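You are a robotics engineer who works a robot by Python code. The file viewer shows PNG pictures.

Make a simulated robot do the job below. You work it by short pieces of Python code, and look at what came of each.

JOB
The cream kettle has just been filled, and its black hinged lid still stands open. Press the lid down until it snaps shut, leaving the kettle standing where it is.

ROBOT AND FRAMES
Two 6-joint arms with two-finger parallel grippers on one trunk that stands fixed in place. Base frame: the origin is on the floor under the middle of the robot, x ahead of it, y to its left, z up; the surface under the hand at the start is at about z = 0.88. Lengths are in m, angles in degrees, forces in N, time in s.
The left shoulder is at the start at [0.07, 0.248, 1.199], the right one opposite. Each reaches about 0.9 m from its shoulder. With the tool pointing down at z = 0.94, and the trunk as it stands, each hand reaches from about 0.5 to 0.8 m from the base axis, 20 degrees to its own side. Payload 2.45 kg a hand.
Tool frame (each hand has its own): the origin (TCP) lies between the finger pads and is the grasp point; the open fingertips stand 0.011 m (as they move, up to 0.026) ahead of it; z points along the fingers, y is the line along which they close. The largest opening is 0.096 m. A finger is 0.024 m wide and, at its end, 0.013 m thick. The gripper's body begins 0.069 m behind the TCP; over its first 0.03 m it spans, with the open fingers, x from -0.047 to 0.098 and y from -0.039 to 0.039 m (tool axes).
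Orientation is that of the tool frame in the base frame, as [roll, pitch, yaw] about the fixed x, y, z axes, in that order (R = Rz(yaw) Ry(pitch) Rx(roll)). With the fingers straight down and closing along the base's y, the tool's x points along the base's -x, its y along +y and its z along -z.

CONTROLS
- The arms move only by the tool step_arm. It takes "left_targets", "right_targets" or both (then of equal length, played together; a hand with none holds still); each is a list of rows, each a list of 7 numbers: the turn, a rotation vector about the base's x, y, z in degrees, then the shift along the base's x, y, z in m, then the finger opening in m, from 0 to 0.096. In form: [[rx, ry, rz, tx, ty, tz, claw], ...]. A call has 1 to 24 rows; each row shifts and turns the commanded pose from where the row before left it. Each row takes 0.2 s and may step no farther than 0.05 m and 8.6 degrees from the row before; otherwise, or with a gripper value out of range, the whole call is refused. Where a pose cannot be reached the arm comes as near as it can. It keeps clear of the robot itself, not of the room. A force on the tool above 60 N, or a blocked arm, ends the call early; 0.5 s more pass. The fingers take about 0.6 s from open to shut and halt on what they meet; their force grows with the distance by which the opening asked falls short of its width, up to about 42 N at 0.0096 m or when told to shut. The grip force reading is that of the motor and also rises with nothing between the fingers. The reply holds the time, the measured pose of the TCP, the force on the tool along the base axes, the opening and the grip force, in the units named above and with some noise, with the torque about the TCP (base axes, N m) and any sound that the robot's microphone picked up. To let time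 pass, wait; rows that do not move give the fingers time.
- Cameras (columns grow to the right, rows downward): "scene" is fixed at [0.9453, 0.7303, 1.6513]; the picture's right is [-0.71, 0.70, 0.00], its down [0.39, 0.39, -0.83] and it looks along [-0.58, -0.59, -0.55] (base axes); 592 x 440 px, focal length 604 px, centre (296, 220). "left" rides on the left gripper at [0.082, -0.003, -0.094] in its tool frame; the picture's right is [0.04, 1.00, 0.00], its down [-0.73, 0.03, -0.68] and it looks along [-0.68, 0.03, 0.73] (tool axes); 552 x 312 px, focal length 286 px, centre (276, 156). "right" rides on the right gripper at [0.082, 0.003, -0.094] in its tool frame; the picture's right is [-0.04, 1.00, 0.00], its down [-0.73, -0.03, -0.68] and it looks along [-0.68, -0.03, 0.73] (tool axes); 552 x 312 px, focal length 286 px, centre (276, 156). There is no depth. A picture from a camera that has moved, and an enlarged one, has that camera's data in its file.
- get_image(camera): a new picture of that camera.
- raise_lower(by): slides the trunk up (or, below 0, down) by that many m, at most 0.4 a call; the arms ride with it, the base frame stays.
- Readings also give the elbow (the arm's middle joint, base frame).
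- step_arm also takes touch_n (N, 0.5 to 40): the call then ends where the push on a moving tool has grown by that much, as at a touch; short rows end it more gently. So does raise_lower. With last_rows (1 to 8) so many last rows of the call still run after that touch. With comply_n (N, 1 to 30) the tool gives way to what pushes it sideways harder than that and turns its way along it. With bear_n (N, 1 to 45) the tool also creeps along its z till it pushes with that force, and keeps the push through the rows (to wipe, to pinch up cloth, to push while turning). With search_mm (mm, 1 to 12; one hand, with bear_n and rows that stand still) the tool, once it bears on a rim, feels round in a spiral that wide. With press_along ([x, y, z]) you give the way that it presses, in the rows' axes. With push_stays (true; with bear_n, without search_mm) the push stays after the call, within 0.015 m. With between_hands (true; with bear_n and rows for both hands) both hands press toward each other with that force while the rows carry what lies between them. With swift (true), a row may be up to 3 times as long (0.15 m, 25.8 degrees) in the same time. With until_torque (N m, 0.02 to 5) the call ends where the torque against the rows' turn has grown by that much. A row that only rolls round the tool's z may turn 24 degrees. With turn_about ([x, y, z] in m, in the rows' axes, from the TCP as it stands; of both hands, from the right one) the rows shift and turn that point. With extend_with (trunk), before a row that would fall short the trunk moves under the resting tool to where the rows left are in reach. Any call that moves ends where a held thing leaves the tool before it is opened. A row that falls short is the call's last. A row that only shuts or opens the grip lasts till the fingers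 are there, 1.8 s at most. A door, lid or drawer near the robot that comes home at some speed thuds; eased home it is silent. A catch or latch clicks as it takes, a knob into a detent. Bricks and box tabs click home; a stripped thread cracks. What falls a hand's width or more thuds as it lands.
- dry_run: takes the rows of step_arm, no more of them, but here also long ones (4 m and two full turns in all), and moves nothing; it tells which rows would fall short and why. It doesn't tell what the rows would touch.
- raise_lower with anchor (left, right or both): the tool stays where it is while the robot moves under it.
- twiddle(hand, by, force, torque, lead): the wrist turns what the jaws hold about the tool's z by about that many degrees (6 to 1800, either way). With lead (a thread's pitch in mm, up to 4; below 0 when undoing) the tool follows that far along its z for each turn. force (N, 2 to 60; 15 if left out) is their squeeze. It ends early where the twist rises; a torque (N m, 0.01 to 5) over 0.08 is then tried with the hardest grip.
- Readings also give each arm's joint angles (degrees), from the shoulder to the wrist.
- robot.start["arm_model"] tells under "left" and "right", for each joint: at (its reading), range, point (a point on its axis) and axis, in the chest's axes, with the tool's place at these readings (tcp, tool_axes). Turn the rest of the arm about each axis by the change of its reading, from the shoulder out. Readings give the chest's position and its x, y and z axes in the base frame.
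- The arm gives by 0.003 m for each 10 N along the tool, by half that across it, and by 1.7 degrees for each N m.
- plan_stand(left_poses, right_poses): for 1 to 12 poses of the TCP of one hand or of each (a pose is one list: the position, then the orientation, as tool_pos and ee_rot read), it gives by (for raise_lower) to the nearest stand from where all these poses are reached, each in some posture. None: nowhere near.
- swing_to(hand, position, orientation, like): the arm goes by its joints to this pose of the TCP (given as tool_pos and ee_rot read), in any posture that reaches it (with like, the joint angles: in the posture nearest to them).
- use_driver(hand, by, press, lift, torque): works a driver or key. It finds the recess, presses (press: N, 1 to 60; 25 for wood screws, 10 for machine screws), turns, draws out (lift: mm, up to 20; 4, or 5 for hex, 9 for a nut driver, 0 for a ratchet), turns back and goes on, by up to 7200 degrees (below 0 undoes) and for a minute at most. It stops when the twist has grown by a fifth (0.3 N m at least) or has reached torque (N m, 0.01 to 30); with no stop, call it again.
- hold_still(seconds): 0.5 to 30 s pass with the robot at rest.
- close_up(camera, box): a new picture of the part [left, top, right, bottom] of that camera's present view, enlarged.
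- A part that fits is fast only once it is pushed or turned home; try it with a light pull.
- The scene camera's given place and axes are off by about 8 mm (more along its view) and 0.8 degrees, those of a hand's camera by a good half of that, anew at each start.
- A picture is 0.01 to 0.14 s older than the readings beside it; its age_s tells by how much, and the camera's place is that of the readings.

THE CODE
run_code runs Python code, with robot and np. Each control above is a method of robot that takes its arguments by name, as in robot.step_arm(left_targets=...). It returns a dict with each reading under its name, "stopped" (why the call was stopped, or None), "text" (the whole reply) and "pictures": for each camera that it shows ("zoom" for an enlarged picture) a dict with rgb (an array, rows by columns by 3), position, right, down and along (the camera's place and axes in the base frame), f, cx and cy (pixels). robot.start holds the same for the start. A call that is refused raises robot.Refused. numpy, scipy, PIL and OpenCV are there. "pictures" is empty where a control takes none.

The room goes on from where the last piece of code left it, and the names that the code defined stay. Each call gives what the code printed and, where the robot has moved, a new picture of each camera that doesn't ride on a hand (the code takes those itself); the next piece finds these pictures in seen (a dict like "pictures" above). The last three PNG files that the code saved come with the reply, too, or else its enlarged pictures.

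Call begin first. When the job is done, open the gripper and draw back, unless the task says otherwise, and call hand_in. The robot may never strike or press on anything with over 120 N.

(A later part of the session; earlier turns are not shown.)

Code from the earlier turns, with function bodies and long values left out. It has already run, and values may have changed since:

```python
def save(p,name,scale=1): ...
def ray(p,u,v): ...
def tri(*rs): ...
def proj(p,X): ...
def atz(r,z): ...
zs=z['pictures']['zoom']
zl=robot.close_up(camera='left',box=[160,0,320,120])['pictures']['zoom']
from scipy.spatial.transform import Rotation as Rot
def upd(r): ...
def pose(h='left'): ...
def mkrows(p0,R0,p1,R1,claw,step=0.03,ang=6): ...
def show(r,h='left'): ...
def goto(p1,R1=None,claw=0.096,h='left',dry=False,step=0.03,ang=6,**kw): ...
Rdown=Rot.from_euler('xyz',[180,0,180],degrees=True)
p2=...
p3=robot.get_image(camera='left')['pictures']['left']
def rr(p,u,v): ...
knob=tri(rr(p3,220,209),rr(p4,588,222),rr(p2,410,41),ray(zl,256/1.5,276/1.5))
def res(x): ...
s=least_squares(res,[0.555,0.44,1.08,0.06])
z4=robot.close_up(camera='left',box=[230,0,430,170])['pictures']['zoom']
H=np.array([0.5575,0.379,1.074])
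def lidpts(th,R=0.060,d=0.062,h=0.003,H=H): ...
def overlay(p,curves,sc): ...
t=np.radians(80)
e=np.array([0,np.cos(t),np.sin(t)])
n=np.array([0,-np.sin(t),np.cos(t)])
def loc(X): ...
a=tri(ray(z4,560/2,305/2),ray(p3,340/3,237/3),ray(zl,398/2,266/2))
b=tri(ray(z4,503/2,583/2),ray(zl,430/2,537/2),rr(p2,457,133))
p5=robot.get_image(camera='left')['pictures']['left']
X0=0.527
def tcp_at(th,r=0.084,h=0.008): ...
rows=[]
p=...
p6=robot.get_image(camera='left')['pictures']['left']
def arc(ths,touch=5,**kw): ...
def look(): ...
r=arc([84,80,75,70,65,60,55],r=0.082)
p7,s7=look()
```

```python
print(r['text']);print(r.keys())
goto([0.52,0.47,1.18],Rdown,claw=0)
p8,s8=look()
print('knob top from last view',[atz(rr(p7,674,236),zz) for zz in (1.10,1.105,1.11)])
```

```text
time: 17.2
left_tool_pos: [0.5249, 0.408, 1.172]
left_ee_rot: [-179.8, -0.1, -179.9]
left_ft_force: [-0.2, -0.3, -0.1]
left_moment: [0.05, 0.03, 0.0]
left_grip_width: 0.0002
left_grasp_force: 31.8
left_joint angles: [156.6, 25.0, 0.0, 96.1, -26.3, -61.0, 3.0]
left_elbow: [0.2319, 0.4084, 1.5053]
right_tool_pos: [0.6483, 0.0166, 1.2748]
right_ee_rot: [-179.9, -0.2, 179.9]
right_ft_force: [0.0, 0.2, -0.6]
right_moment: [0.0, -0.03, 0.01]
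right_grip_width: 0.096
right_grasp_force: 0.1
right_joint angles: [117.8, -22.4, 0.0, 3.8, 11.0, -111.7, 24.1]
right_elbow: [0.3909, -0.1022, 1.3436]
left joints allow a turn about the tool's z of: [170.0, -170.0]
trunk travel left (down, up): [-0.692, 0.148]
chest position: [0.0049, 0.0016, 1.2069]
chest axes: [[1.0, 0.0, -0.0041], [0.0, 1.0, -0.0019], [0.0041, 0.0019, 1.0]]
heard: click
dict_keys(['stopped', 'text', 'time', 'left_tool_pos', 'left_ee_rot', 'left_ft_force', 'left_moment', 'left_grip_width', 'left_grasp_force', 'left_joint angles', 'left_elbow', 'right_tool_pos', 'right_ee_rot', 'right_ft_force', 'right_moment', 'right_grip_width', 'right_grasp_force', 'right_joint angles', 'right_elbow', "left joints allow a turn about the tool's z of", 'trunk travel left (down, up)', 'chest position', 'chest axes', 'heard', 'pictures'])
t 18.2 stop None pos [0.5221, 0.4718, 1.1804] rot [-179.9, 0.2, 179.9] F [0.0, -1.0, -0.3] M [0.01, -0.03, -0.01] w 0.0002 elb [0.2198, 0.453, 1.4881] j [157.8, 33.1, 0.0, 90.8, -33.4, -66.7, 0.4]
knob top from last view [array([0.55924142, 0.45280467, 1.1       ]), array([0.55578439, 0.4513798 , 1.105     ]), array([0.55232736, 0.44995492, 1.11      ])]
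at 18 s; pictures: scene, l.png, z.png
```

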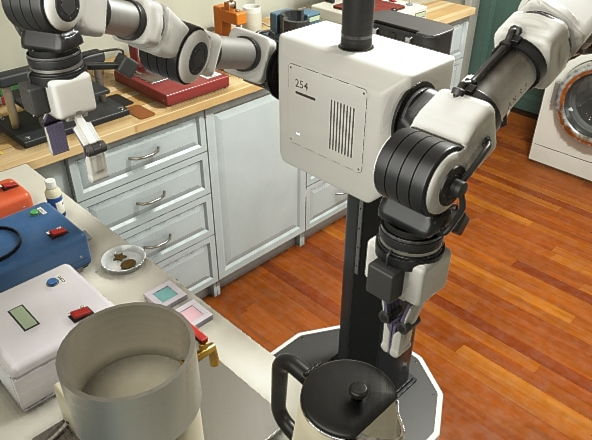

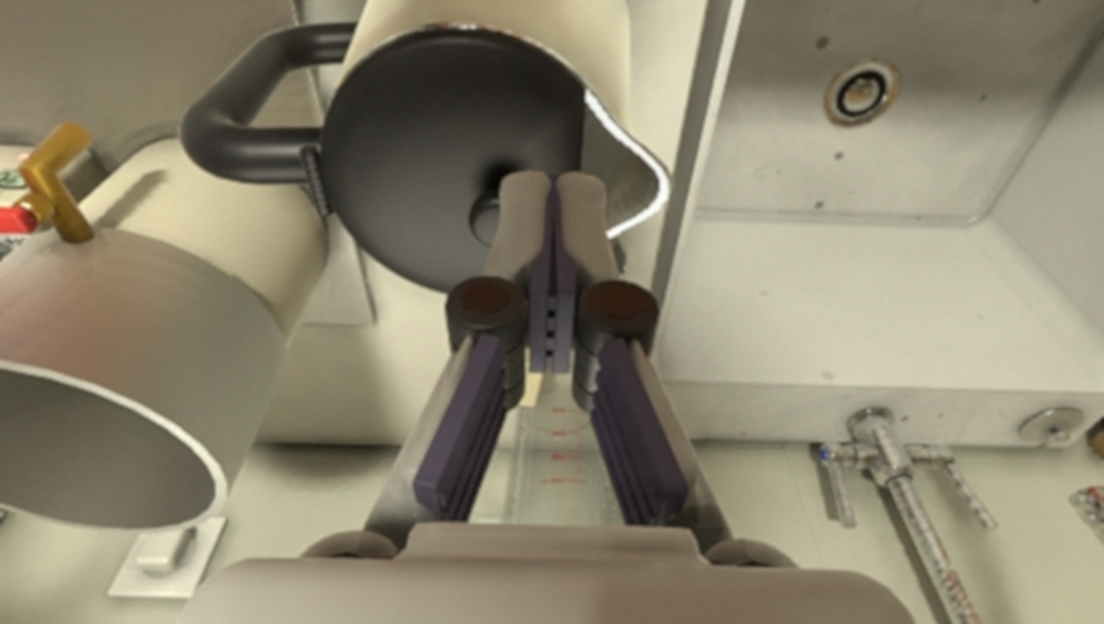

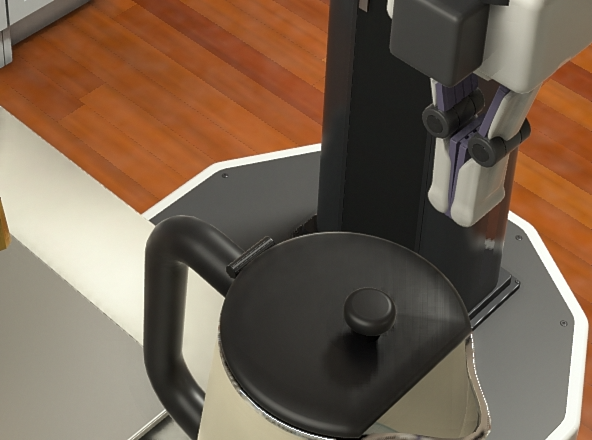

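```python
goto([0.556,0.451,1.155],Rdown,claw=0,step=0.015)
p=pose()[0]
r=upd(robot.step_arm(left_targets=[[0,0,0,float(0.557-p[0]),float(0.452-p[1]),-0.005,0]]+[[0,0,0,0,0,-0.002,0]]*16,touch_n=3));show(r);print(r.get('heard'))
p9,s9=look()
```

```text
t 19.5 stop None pos [0.5552, 0.4496, 1.1556] rot [179.9, -0.1, 179.9] F [-0.2, -0.1, 0.2] M [0.01, 0.01, -0.02] w 0.0002 elb [0.2587, 0.4244, 1.4811] j [150.7, 28.1, 0.0, 87.3, -27.8, -62.9, -1.4]
t 22.6 stop stopped in row 13 (left hand): the force on the tool changed by as much as was asked; the commanded pose now lies on the row's line, as far along as the tool got pos [0.5554, 0.4508, 1.1313] rot [179.9, 0.0, 179.9] F [0.1, 0.7, 0.9] M [0.01, 0.01, -0.01] w 0.0002 elb [0.2671, 0.4283, 1.4739] j [148.8, 28.8, 0.0, 88.6, -28.8, -59.8, -0.8]
None
at 23 s; pictures: scene, l.png, z.png
```

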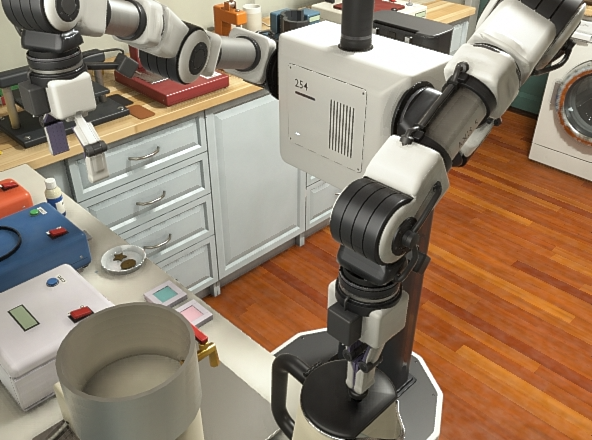

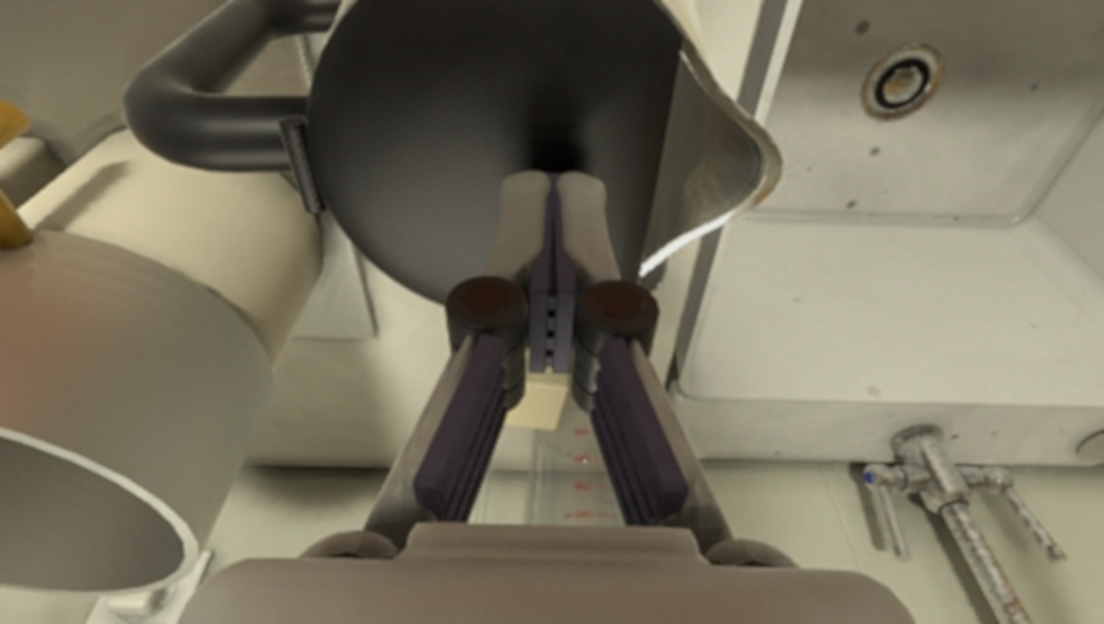

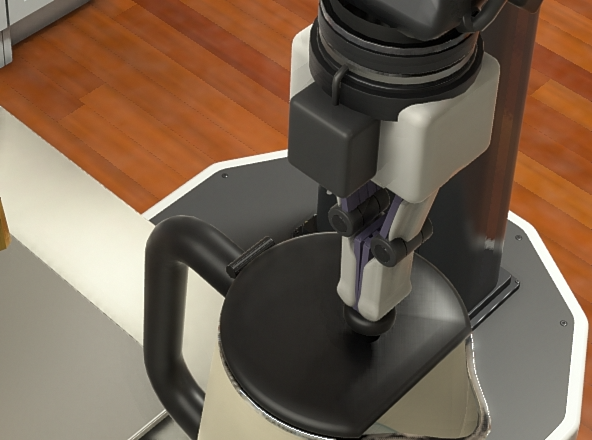

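```python
for i in range(14):
    r=upd(robot.step_arm(left_targets=[[0,0,0,0,0,-0.001,0],[0]*7,[0]*7,[0]*7]))
    print(i,r['left_tool_pos'],r['left_ft_force'],r['left_moment'],r.get('heard'),r['stopped'])
    F=np.array(r['left_ft_force'])
    if F[2]>21 or np.hypot(F[0],F[1])>6 or r['stopped'] or r.get('heard'):break
p10,s10=look()
```

```text
0 [0.5554, 0.4512, 1.1313] [0.7, -0.7, 3.4] [0.02, -0.02, -0.04] None None
1 [0.5553, 0.4511, 1.1312] [0.0, 0.3, 5.3] [0.0, -0.02, -0.01] None None
2 [0.5553, 0.4511, 1.1312] [-0.4, 2.2, 7.4] [0.03, 0.0, 0.01] None None
3 [0.5554, 0.4511, 1.1312] [-0.9, -0.7, 9.1] [-0.01, -0.01, 0.04] None None
4 [0.5554, 0.4511, 1.1312] [-1.5, -0.8, 9.8] [0.01, 0.03, 0.0] None None
5 [0.5553, 0.4511, 1.1311] [-1.4, -0.2, 11.8] [-0.01, 0.03, -0.01] None None
6 [0.5553, 0.4511, 1.1311] [-1.6, 0.2, 13.6] [0.0, 0.02, 0.0] None None
7 [0.5553, 0.4511, 1.1311] [-0.3, 0.5, 18.6] [0.0, -0.01, 0.0] None None
8 [0.5553, 0.4511, 1.1311] [-2.4, 0.1, 18.0] [-0.01, 0.0, -0.04] None None
9 [0.5553, 0.4511, 1.131] [-1.6, -0.3, 19.3] [0.0, -0.01, -0.03] None None
10 [0.5553, 0.4511, 1.131] [-1.3, 0.2, 22.3] [0.04, 0.01, 0.0] None None
at 33 s; pictures: scene, l.png, z.png
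```

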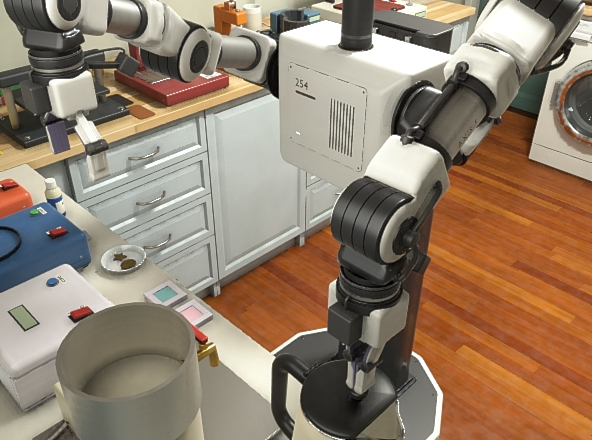

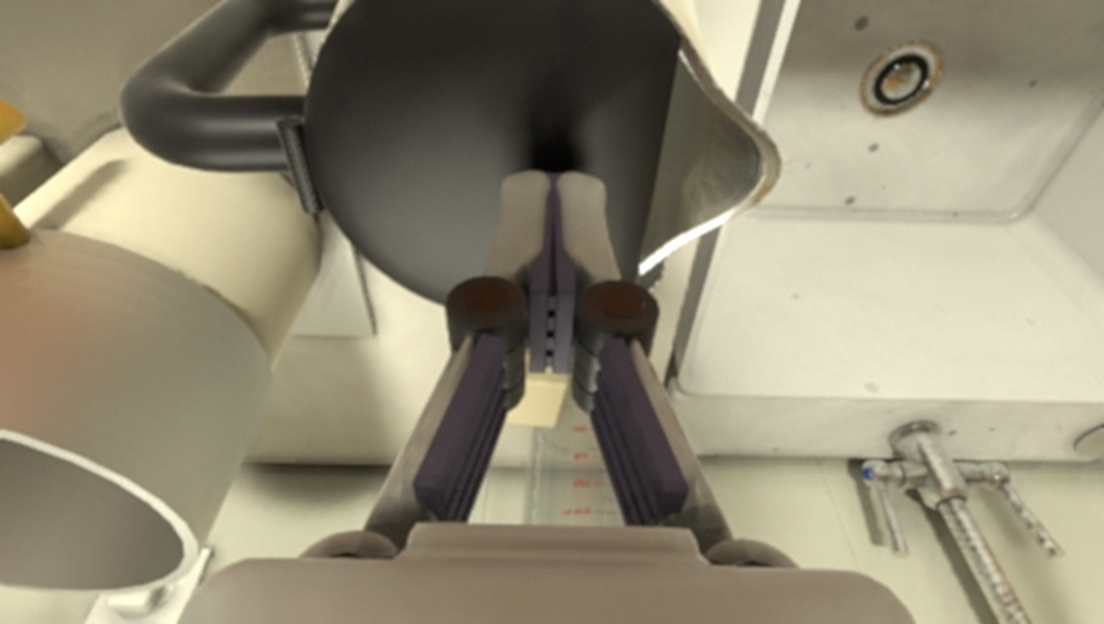

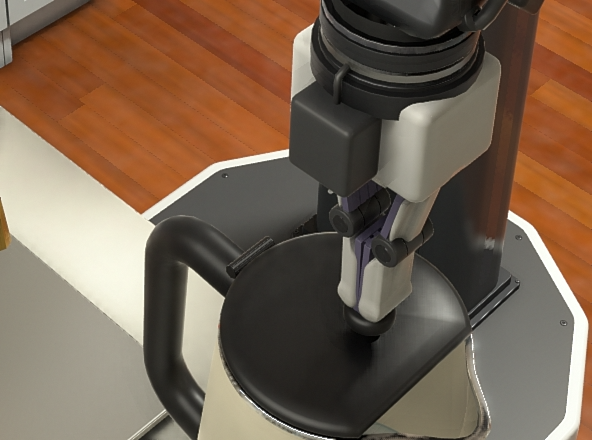

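```python
r=upd(robot.step_arm(left_targets=[[0,0,0,0,0,0.005,0]]*4+[[0,0,0,0,0,0.02,0]]*3));show(r);print(r.get('heard'))
r=upd(robot.step_arm(left_targets=[[0,0,0,0,0,0,0.096]]));show(r);print(r.get('heard'))
p11,s11=look()
Rt=Rot.from_euler('y',-40,degrees=True)*Rdown
for tgt in ([0.43,0.45,1.20],[0.43,0.45,1.12]):
    goto(tgt,Rt,dry=True)
```

```text
t 34.5 stop None pos [0.5547, 0.4518, 1.2011] rot [179.7, 0.0, 179.8] F [-0.2, 0.0, -0.4] M [-0.01, 0.0, 0.0] w 0.0002 elb [0.2493, 0.4183, 1.4925] j [153.2, 26.7, 0.0, 82.9, -25.6, -69.2, -3.4]
None
t 35.5 stop None pos [0.5552, 0.4529, 1.2] rot [179.9, -0.1, 179.8] F [0.5, -0.1, 0.0] M [0.0, -0.03, 0.0] w 0.0955 elb [0.2493, 0.4182, 1.4927] j [153.1, 26.8, 0.0, 82.9, -25.5, -69.4, -3.6]
None
left hand would fall short: row 3, 4, 5, 6 (row 3: joint 1 at its end (1 is at the shoulder); short by 0.015 m and 5.0 degrees; no clear posture reaches the last pose from here; with extend_with the robot looks for a place from which the rows are in reach)
left hand would fall short: row 3, 4, 5, 6 (row 3: joint 1 at its end (1 is at the shoulder); short by 0.01 m and 3.0 degrees; the last pose is in reach with the trunk moved by -0.55 m; with extend_with the robot looks for a place from which the rows are in reach)
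at 36 s; pictures: scene, l.png, z.png
```

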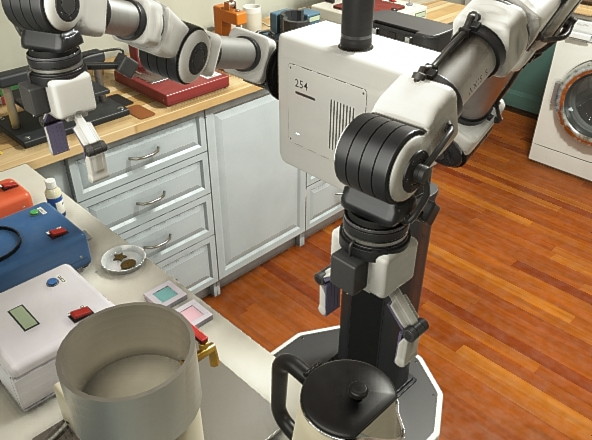

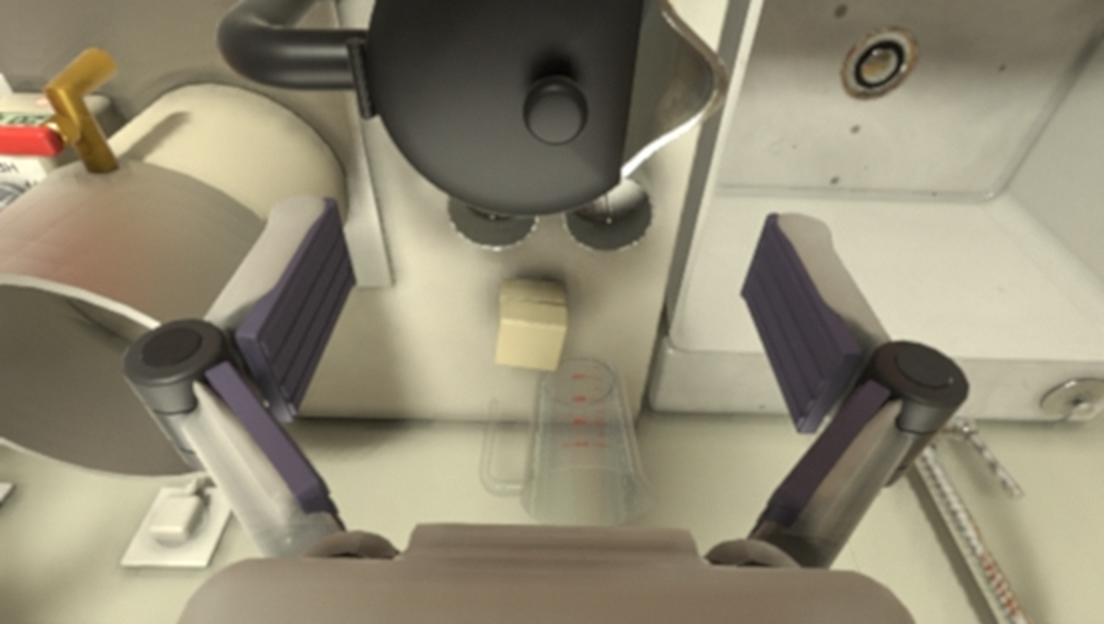

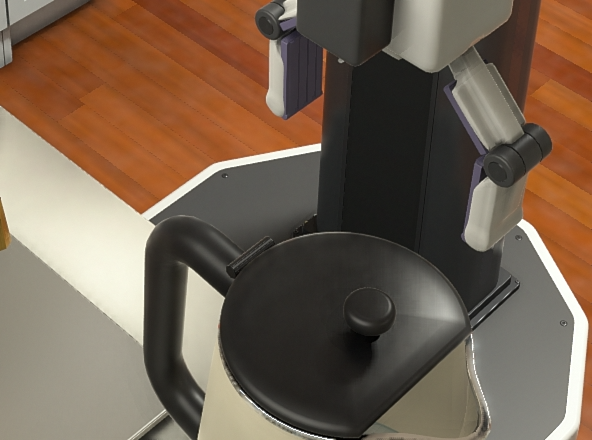

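```python
done=False
for tgt,a in (([0.46,0.45,1.15],-15),([0.47,0.45,1.15],-10),([0.46,0.45,1.15],0),([0.48,0.45,1.16],0)):
    Rt=Rot.from_euler('y',a,degrees=True)*Rdown
    if 'every row' in goto(tgt,Rt,dry=True)['text']:
        goto(tgt,Rt);done=True;break
pp=robot.get_image(camera='left')['pictures']['left']
u,v=proj(pp,[0.53,0.45,1.07])
save(robot.close_up(camera='left',box=[int(u-120),max(0,int(v-70)),int(u+120),int(v+70)])['pictures']['zoom'],'seam.png',2)
goto([0.50,0.46,1.32],Rdown)
pf=robot.get_image(camera='left')['pictures']['left']
a=np.linspace(0,2*np.pi,60)
overlay(pf,[([np.array([s.x[0]+s.x[3]*np.cos(t),s.x[1]+s.x[3]*np.sin(t),s.x[2]]) for t in a],'lime')],2).save('final.png')
save(robot.close_up(camera='scene',box=[290,350,420,440])['pictures']['zoom'],'z.png',1.5)
```

```text
left hand would fall short: row 3 (row 3: joint 1 at its end (1 is at the shoulder); short by 0.024 m and 3.0 degrees; the last pose is in reach with the trunk moved by 0.1 m; with extend_with the robot looks for a place from which the rows are in reach)
every row is in reach
t 36.7 stop None pos [0.4696, 0.4504, 1.15] rot [-180.0, 10.3, -179.9] F [-0.1, -0.4, -0.1] M [0.02, -0.04, 0.0] w 0.0955 elb [0.1437, 0.5104, 1.4715] j [170.6, 43.9, 0.0, 112.4, -52.9, -55.1, 19.1]
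t 38.5 stop None pos [0.5015, 0.4602, 1.3204] rot [179.8, 0.0, -179.8] F [-0.4, 0.9, 0.6] M [-0.04, 0.01, -0.02] w 0.0955 elb [0.1868, 0.4133, 1.5267] j [165.1, 26.2, 0.0, 78.1, -25.6, -85.7, -5.1]
at 39 s; pictures: scene, seam.png, final.png, z.png
```

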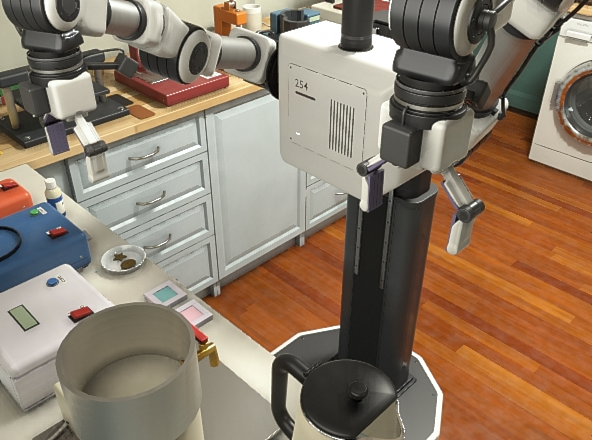

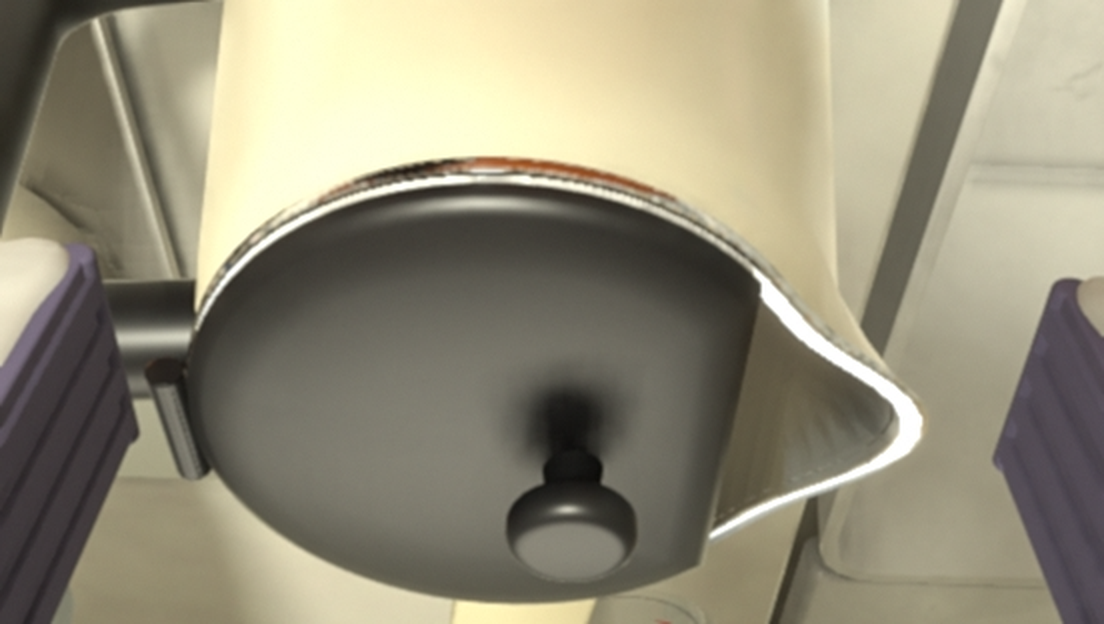

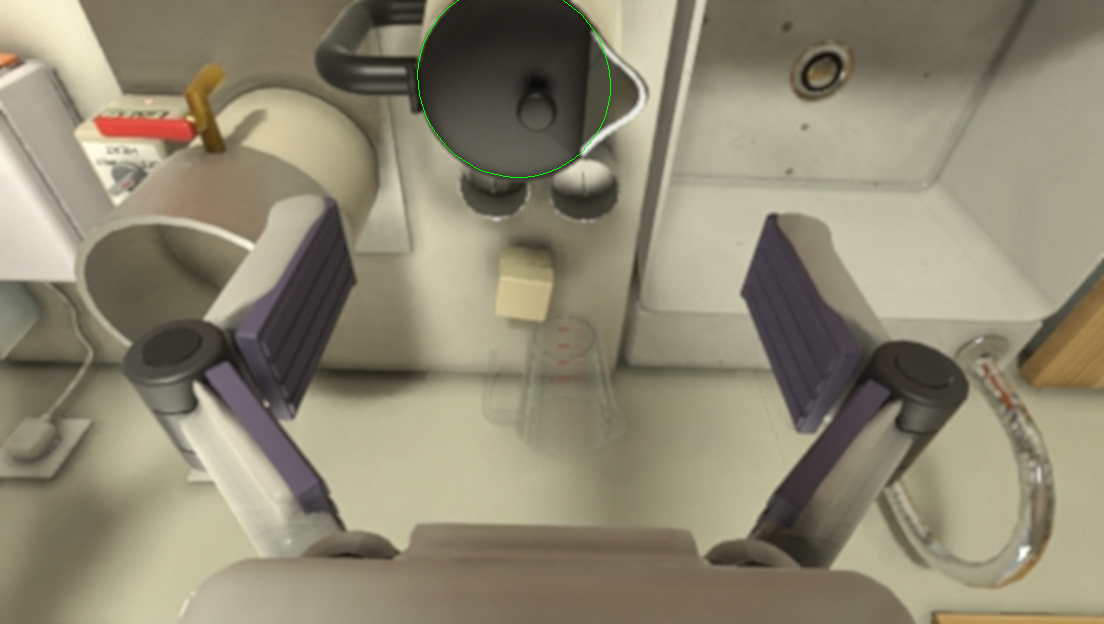

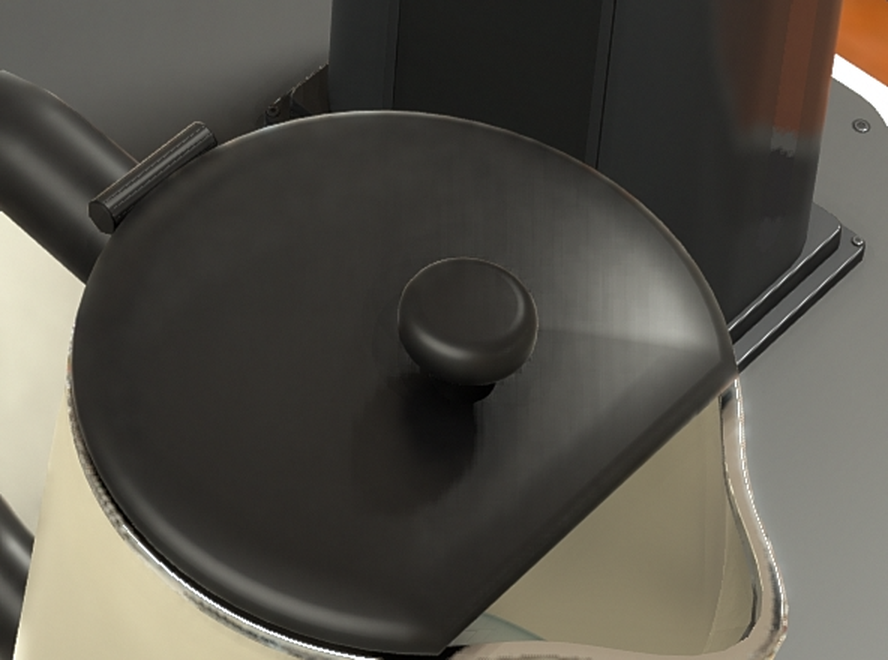

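Request:
hand_in()

```text
Handed in.
```

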